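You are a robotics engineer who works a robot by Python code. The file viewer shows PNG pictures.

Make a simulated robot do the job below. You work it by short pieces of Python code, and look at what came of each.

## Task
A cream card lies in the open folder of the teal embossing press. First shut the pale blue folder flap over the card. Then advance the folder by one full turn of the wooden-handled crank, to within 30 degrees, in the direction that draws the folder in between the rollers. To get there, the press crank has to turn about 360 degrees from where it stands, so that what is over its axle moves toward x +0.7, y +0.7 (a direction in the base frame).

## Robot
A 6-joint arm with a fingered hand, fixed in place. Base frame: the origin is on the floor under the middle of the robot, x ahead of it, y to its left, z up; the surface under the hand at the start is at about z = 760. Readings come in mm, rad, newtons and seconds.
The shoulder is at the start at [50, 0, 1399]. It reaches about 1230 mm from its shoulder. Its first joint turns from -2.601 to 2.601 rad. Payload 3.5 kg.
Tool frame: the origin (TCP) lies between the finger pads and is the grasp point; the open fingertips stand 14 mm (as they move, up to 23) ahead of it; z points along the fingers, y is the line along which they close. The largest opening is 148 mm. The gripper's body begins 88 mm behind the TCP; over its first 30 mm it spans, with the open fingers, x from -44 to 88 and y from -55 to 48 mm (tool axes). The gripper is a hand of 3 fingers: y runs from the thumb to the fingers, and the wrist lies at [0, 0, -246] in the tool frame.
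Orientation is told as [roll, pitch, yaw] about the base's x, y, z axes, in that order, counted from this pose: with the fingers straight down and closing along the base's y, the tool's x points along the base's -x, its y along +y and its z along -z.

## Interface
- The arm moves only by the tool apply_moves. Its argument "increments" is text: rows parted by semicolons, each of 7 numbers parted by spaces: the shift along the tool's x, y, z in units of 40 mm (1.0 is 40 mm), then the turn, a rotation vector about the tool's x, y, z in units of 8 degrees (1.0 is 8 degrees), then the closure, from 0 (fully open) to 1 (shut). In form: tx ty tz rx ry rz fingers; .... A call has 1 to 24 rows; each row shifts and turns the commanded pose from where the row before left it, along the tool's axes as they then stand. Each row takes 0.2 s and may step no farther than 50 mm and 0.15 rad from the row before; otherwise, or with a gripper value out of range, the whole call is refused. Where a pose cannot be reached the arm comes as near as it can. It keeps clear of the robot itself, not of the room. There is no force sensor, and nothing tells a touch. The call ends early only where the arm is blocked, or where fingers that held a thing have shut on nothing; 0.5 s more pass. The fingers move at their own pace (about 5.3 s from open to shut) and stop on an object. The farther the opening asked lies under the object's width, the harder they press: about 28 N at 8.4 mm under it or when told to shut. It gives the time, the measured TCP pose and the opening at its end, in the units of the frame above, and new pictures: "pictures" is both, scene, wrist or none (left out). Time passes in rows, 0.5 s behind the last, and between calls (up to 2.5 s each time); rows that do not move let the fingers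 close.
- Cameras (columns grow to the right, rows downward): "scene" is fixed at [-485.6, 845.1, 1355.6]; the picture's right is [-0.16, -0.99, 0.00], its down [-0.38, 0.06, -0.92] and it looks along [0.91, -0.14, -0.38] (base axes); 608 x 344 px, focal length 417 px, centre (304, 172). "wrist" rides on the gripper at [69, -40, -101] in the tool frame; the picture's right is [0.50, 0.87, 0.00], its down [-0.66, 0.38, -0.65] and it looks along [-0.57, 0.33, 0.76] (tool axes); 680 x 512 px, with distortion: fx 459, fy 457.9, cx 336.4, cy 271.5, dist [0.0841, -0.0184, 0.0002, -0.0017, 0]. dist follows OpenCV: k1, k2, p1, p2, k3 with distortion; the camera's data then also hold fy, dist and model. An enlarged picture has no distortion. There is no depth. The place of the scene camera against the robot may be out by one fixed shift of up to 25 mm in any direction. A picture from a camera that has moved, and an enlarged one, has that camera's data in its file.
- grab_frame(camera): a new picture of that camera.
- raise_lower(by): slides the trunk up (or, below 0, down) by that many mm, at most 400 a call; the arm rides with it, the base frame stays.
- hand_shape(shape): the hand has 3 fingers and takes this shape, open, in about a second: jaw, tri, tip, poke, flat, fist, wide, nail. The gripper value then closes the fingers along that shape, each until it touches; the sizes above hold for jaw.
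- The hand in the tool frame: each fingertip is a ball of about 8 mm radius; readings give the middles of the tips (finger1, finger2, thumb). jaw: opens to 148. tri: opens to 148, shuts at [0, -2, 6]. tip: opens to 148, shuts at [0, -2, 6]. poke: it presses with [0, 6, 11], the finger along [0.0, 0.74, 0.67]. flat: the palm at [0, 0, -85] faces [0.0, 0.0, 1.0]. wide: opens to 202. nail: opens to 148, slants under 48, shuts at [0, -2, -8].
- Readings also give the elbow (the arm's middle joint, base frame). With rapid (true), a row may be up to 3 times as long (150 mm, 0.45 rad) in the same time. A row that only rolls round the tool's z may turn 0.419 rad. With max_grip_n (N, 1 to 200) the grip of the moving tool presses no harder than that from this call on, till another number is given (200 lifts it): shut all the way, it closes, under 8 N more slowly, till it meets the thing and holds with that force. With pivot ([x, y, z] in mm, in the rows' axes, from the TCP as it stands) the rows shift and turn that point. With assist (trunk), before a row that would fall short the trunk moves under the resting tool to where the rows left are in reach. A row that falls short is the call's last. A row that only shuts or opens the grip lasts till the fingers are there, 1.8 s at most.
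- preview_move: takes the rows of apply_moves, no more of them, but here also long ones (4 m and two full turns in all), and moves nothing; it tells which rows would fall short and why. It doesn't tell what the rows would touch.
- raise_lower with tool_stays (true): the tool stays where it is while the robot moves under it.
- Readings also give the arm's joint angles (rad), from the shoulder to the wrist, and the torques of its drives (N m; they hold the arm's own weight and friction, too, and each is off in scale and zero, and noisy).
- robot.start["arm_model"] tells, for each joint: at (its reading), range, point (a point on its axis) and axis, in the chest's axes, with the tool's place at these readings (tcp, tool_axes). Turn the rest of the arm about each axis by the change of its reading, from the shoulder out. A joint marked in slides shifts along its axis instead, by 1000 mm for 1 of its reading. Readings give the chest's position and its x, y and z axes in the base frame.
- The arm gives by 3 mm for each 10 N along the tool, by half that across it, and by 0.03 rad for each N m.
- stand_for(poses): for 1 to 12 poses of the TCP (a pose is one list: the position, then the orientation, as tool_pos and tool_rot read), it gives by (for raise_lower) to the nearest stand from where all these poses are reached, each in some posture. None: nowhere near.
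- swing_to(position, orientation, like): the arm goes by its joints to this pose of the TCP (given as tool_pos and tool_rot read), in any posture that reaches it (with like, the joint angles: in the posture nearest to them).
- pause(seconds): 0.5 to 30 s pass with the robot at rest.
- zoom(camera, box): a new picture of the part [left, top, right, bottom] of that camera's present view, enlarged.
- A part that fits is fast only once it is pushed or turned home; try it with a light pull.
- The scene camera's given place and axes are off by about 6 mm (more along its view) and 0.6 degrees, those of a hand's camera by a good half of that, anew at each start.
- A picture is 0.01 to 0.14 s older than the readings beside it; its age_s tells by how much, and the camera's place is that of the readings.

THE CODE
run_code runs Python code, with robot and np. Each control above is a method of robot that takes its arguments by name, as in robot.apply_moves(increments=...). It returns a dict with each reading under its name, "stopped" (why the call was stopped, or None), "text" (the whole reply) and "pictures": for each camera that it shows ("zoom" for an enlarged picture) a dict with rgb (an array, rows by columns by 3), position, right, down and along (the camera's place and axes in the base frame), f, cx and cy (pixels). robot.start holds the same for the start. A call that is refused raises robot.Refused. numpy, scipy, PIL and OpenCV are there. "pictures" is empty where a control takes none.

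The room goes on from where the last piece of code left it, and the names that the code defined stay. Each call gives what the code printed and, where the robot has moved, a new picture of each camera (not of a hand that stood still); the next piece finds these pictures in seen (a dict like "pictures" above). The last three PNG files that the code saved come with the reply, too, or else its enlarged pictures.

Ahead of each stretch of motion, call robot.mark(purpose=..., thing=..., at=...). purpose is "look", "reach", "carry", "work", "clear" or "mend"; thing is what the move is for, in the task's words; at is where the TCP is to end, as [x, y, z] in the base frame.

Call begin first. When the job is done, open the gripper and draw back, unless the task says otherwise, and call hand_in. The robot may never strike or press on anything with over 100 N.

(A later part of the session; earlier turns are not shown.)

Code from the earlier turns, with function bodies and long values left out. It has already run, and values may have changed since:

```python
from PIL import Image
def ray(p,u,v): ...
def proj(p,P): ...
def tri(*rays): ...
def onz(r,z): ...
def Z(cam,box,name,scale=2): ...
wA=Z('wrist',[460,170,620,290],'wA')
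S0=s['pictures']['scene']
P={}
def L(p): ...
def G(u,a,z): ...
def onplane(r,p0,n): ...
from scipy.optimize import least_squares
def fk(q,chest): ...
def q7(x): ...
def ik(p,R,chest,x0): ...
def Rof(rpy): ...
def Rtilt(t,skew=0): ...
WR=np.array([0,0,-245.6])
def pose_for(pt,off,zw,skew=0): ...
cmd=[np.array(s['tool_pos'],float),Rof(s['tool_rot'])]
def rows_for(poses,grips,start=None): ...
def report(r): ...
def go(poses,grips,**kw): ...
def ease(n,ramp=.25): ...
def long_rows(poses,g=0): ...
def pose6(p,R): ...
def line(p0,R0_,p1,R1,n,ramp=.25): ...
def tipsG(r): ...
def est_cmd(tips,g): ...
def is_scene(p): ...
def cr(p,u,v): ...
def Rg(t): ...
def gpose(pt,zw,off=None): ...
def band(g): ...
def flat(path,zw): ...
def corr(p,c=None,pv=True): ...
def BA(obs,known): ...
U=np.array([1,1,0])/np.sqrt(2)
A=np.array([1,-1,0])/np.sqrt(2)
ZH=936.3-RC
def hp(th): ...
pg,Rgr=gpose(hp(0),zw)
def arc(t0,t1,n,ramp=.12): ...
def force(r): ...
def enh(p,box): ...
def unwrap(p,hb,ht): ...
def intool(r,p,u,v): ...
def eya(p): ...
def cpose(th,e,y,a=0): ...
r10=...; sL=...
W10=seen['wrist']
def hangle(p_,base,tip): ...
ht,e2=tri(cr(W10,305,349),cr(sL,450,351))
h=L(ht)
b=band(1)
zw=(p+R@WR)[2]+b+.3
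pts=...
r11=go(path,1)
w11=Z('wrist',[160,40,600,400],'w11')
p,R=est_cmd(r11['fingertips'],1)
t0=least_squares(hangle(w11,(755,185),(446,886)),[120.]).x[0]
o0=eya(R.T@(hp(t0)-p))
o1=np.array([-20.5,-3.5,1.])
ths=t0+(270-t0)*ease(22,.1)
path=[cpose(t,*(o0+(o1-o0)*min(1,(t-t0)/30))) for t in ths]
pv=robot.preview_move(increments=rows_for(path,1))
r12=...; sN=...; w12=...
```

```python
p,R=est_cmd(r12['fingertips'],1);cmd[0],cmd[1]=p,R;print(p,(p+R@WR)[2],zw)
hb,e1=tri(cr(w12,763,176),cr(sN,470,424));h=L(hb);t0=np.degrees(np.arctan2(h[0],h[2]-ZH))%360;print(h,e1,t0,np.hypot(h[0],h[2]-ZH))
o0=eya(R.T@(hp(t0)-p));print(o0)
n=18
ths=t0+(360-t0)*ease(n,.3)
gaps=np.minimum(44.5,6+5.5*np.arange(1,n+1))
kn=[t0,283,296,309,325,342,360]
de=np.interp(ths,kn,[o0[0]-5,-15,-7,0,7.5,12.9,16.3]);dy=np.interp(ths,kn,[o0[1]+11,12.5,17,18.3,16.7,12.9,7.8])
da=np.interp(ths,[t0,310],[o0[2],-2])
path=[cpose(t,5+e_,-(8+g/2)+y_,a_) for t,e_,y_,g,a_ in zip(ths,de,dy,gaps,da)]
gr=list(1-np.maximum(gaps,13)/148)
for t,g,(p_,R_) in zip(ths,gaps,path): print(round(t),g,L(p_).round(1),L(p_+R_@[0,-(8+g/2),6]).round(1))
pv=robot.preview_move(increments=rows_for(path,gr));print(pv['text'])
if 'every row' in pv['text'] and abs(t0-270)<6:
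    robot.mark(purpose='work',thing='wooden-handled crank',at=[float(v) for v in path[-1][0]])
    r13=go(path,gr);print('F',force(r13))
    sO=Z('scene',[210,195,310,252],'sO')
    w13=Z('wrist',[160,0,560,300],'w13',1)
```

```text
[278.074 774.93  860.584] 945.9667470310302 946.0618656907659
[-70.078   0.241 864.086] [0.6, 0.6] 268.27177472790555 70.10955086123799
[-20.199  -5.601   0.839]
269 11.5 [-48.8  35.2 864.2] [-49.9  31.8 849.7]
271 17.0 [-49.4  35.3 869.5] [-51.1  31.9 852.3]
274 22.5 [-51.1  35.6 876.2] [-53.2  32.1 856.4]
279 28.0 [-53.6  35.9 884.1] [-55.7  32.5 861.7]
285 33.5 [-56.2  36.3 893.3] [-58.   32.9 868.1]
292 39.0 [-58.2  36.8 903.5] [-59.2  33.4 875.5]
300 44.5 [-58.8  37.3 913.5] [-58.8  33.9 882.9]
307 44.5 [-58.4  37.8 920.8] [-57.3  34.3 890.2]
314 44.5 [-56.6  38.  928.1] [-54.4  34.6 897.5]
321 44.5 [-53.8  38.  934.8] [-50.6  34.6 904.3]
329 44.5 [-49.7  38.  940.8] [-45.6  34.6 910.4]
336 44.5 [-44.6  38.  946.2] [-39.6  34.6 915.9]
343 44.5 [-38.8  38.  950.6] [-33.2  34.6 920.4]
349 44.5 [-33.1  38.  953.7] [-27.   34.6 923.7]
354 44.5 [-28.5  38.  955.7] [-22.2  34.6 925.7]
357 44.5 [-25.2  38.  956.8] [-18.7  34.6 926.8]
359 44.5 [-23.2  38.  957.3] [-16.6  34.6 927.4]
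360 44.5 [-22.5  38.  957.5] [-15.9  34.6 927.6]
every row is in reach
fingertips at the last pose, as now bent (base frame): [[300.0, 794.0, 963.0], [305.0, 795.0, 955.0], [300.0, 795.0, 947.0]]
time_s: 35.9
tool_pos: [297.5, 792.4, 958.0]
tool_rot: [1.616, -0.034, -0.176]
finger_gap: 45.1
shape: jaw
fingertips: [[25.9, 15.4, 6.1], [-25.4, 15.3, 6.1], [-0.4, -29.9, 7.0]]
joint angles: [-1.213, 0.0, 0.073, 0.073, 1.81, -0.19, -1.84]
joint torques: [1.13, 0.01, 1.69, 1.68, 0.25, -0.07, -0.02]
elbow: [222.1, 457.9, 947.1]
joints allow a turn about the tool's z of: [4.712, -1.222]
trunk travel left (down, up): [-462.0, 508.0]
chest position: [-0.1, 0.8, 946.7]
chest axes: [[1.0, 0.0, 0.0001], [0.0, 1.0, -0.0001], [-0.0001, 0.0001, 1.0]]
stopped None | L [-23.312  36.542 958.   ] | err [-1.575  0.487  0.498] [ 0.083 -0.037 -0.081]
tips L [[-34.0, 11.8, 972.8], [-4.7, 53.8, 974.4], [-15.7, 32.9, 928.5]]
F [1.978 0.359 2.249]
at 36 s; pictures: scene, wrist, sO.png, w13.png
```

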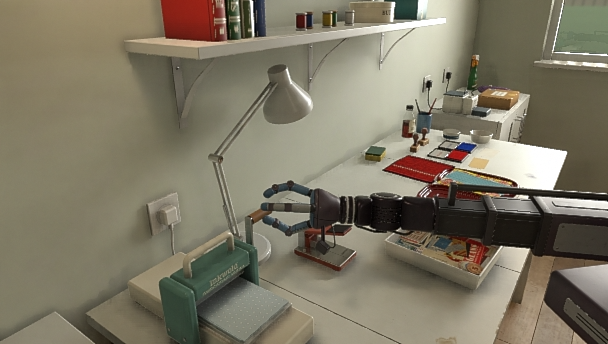

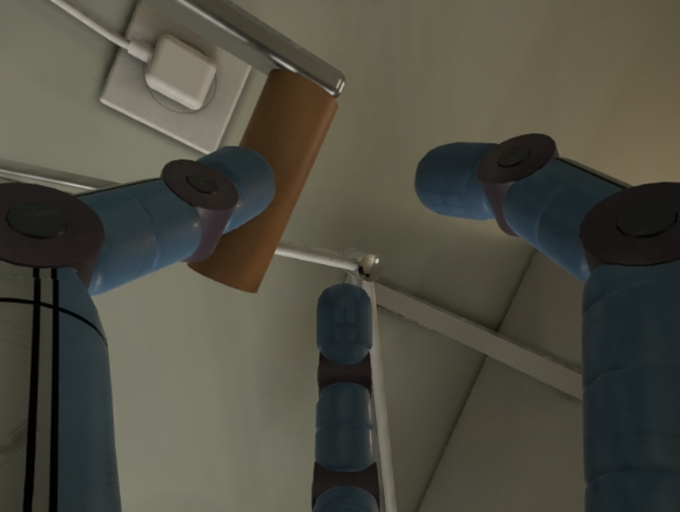

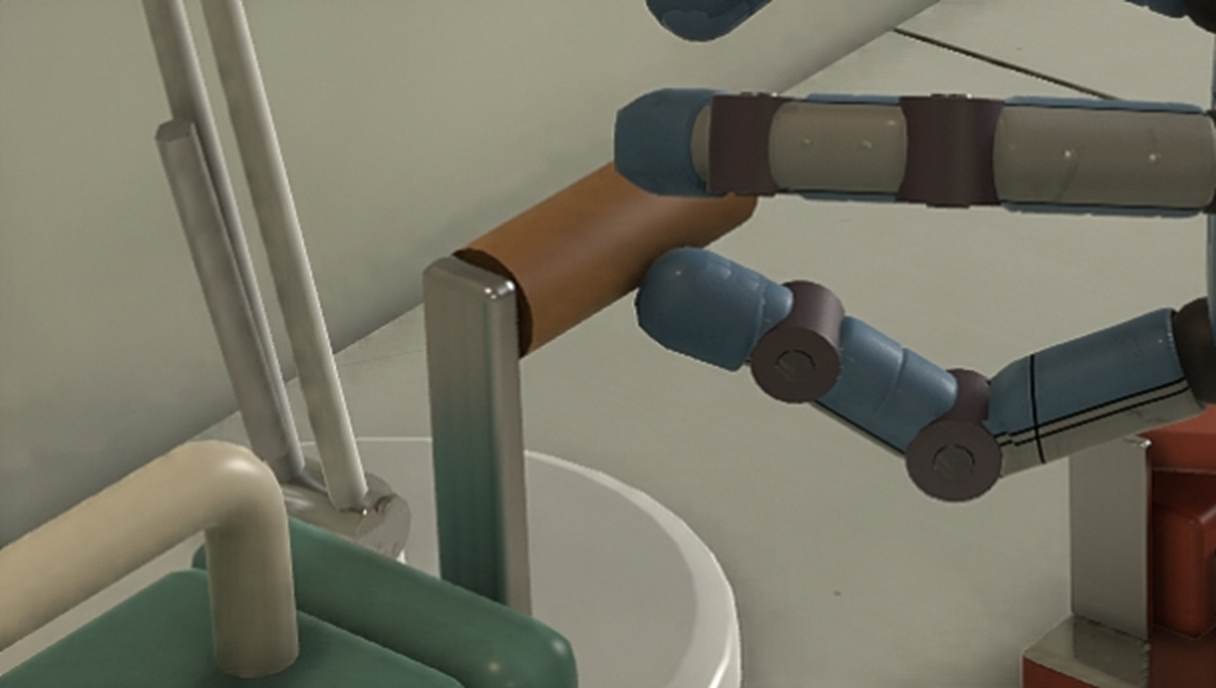

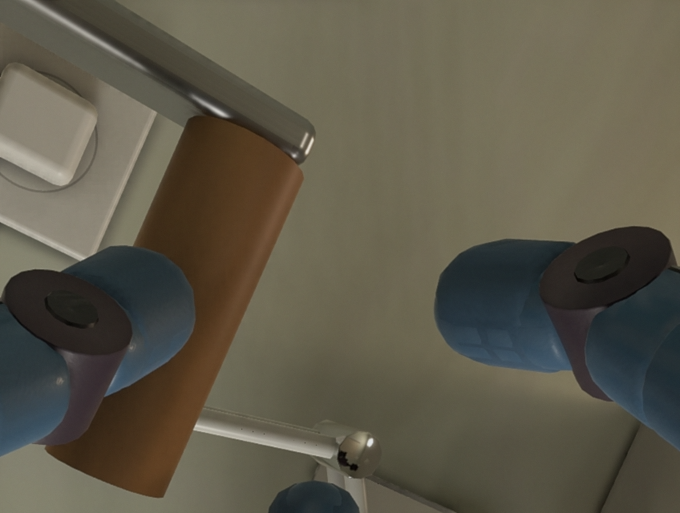

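```python
p,R=est_cmd(r13['fingertips'],.7);cmd[0],cmd[1]=p,R
pe=p-100*U+20*A
path=flat(line(p,R,pe,R,12,.3),zw+.3)
pv=robot.preview_move(increments=rows_for(path,0));print(pv['text'])
if 'every row' in pv['text']:
    robot.mark(purpose='clear',thing='wooden-handled crank',at=[float(v) for v in pe])
    r14=go(path,0);print('F',force(r14))
    sP=Z('scene',[210,195,310,252],'sP')
    sQ=Z('scene',[160,254,320,344],'sQ')
    now=robot.grab_frame(camera='scene')['pictures']['scene']
    Image.fromarray(np.vstack([S0['rgb'][170:,100:],now['rgb'][170:,100:]])).resize((1270,870),Image.LANCZOS).save('cmp.png')
```

```text
every row is in reach
fingertips at the last pose, as now bent (base frame): [[217.0, 717.0, 973.0], [268.0, 708.0, 975.0], [244.0, 714.0, 929.0]]
time_s: 38.6
tool_pos: [242.8, 706.9, 956.8]
tool_rot: [1.618, -0.036, -0.177]
finger_gap: 147.4
shape: jaw
fingertips: [[71.4, 40.5, 5.8], [-70.9, 41.0, 6.4], [0.7, -81.9, 6.0]]
joint angles: [-1.258, 0.0, 0.024, 0.024, 1.899, -0.145, -1.93]
joint torques: [0.38, -0.01, 0.2, 0.12, 0.04, -0.41, 0.09]
elbow: [167.7, 370.0, 946.3]
joints allow a turn about the tool's z of: [4.887, -1.047]
trunk travel left (down, up): [-462.0, 508.0]
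chest position: [-0.1, 0.8, 946.7]
chest axes: [[1.0, 0.0, 0.0001], [0.0, 1.0, -0.0001], [-0.0001, 0.0001, 1.0]]
stopped None | L [-122.448   58.321  956.8  ] | err [ 0.684  0.315 -0.987] [-0.033 -0.09  -0.184]
tips L [[-160.9, -3.7, 994.9], [-79.1, 112.7, 1000.6], [-113.1, 54.5, 875.3]]
F [0.229 0.175 1.01 ]
at 39 s; pictures: scene, wrist, sP.png, sQ.png, cmp.png
```

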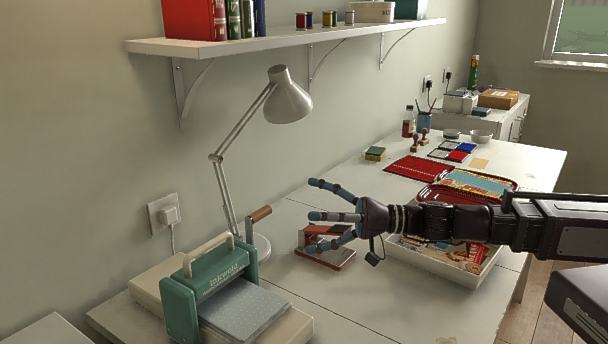

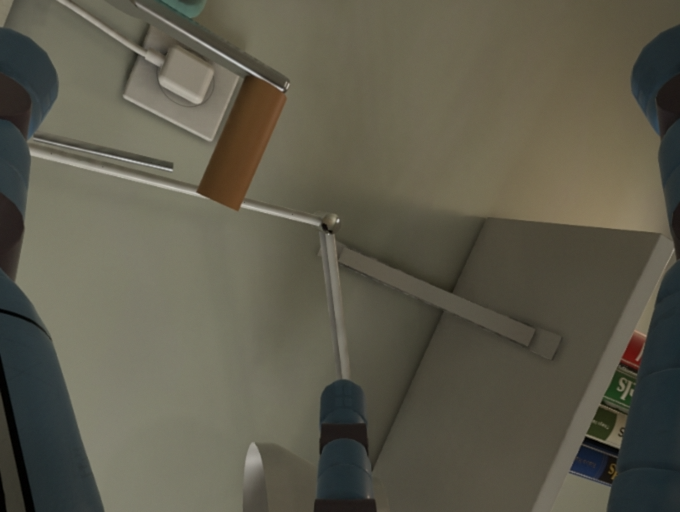

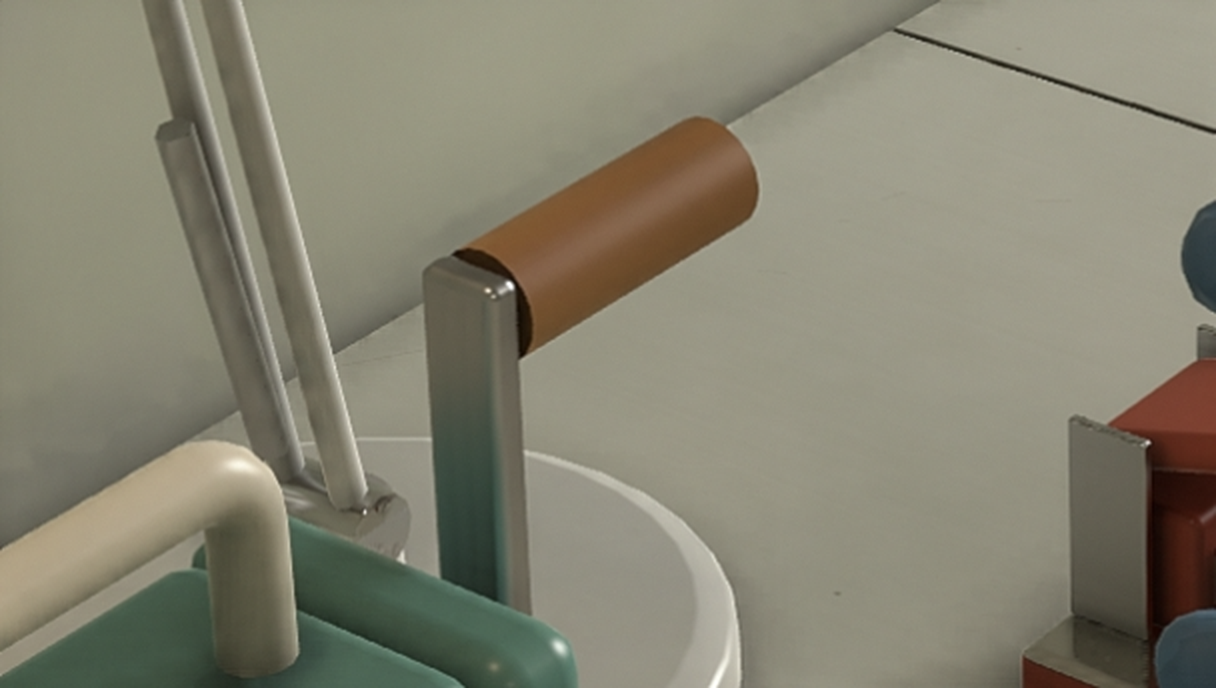

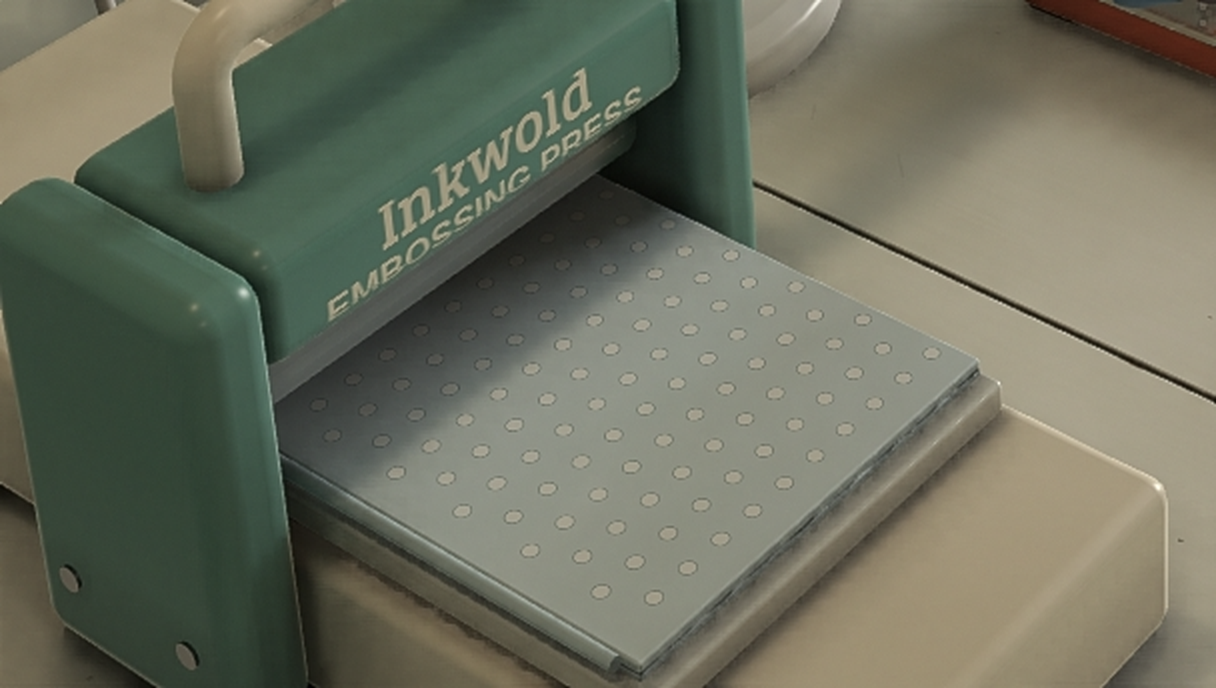

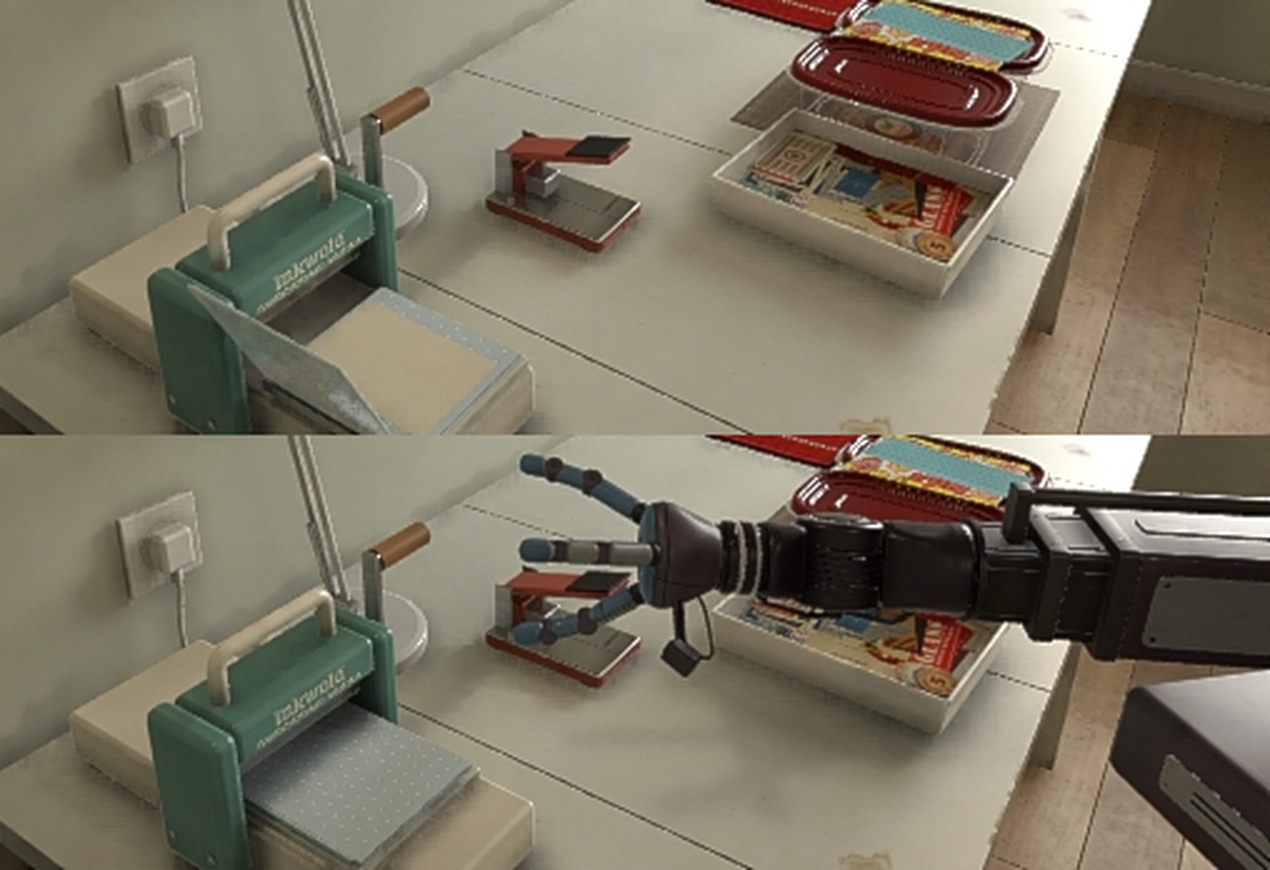

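Request:
hand_in()

```text
Handed in.
```

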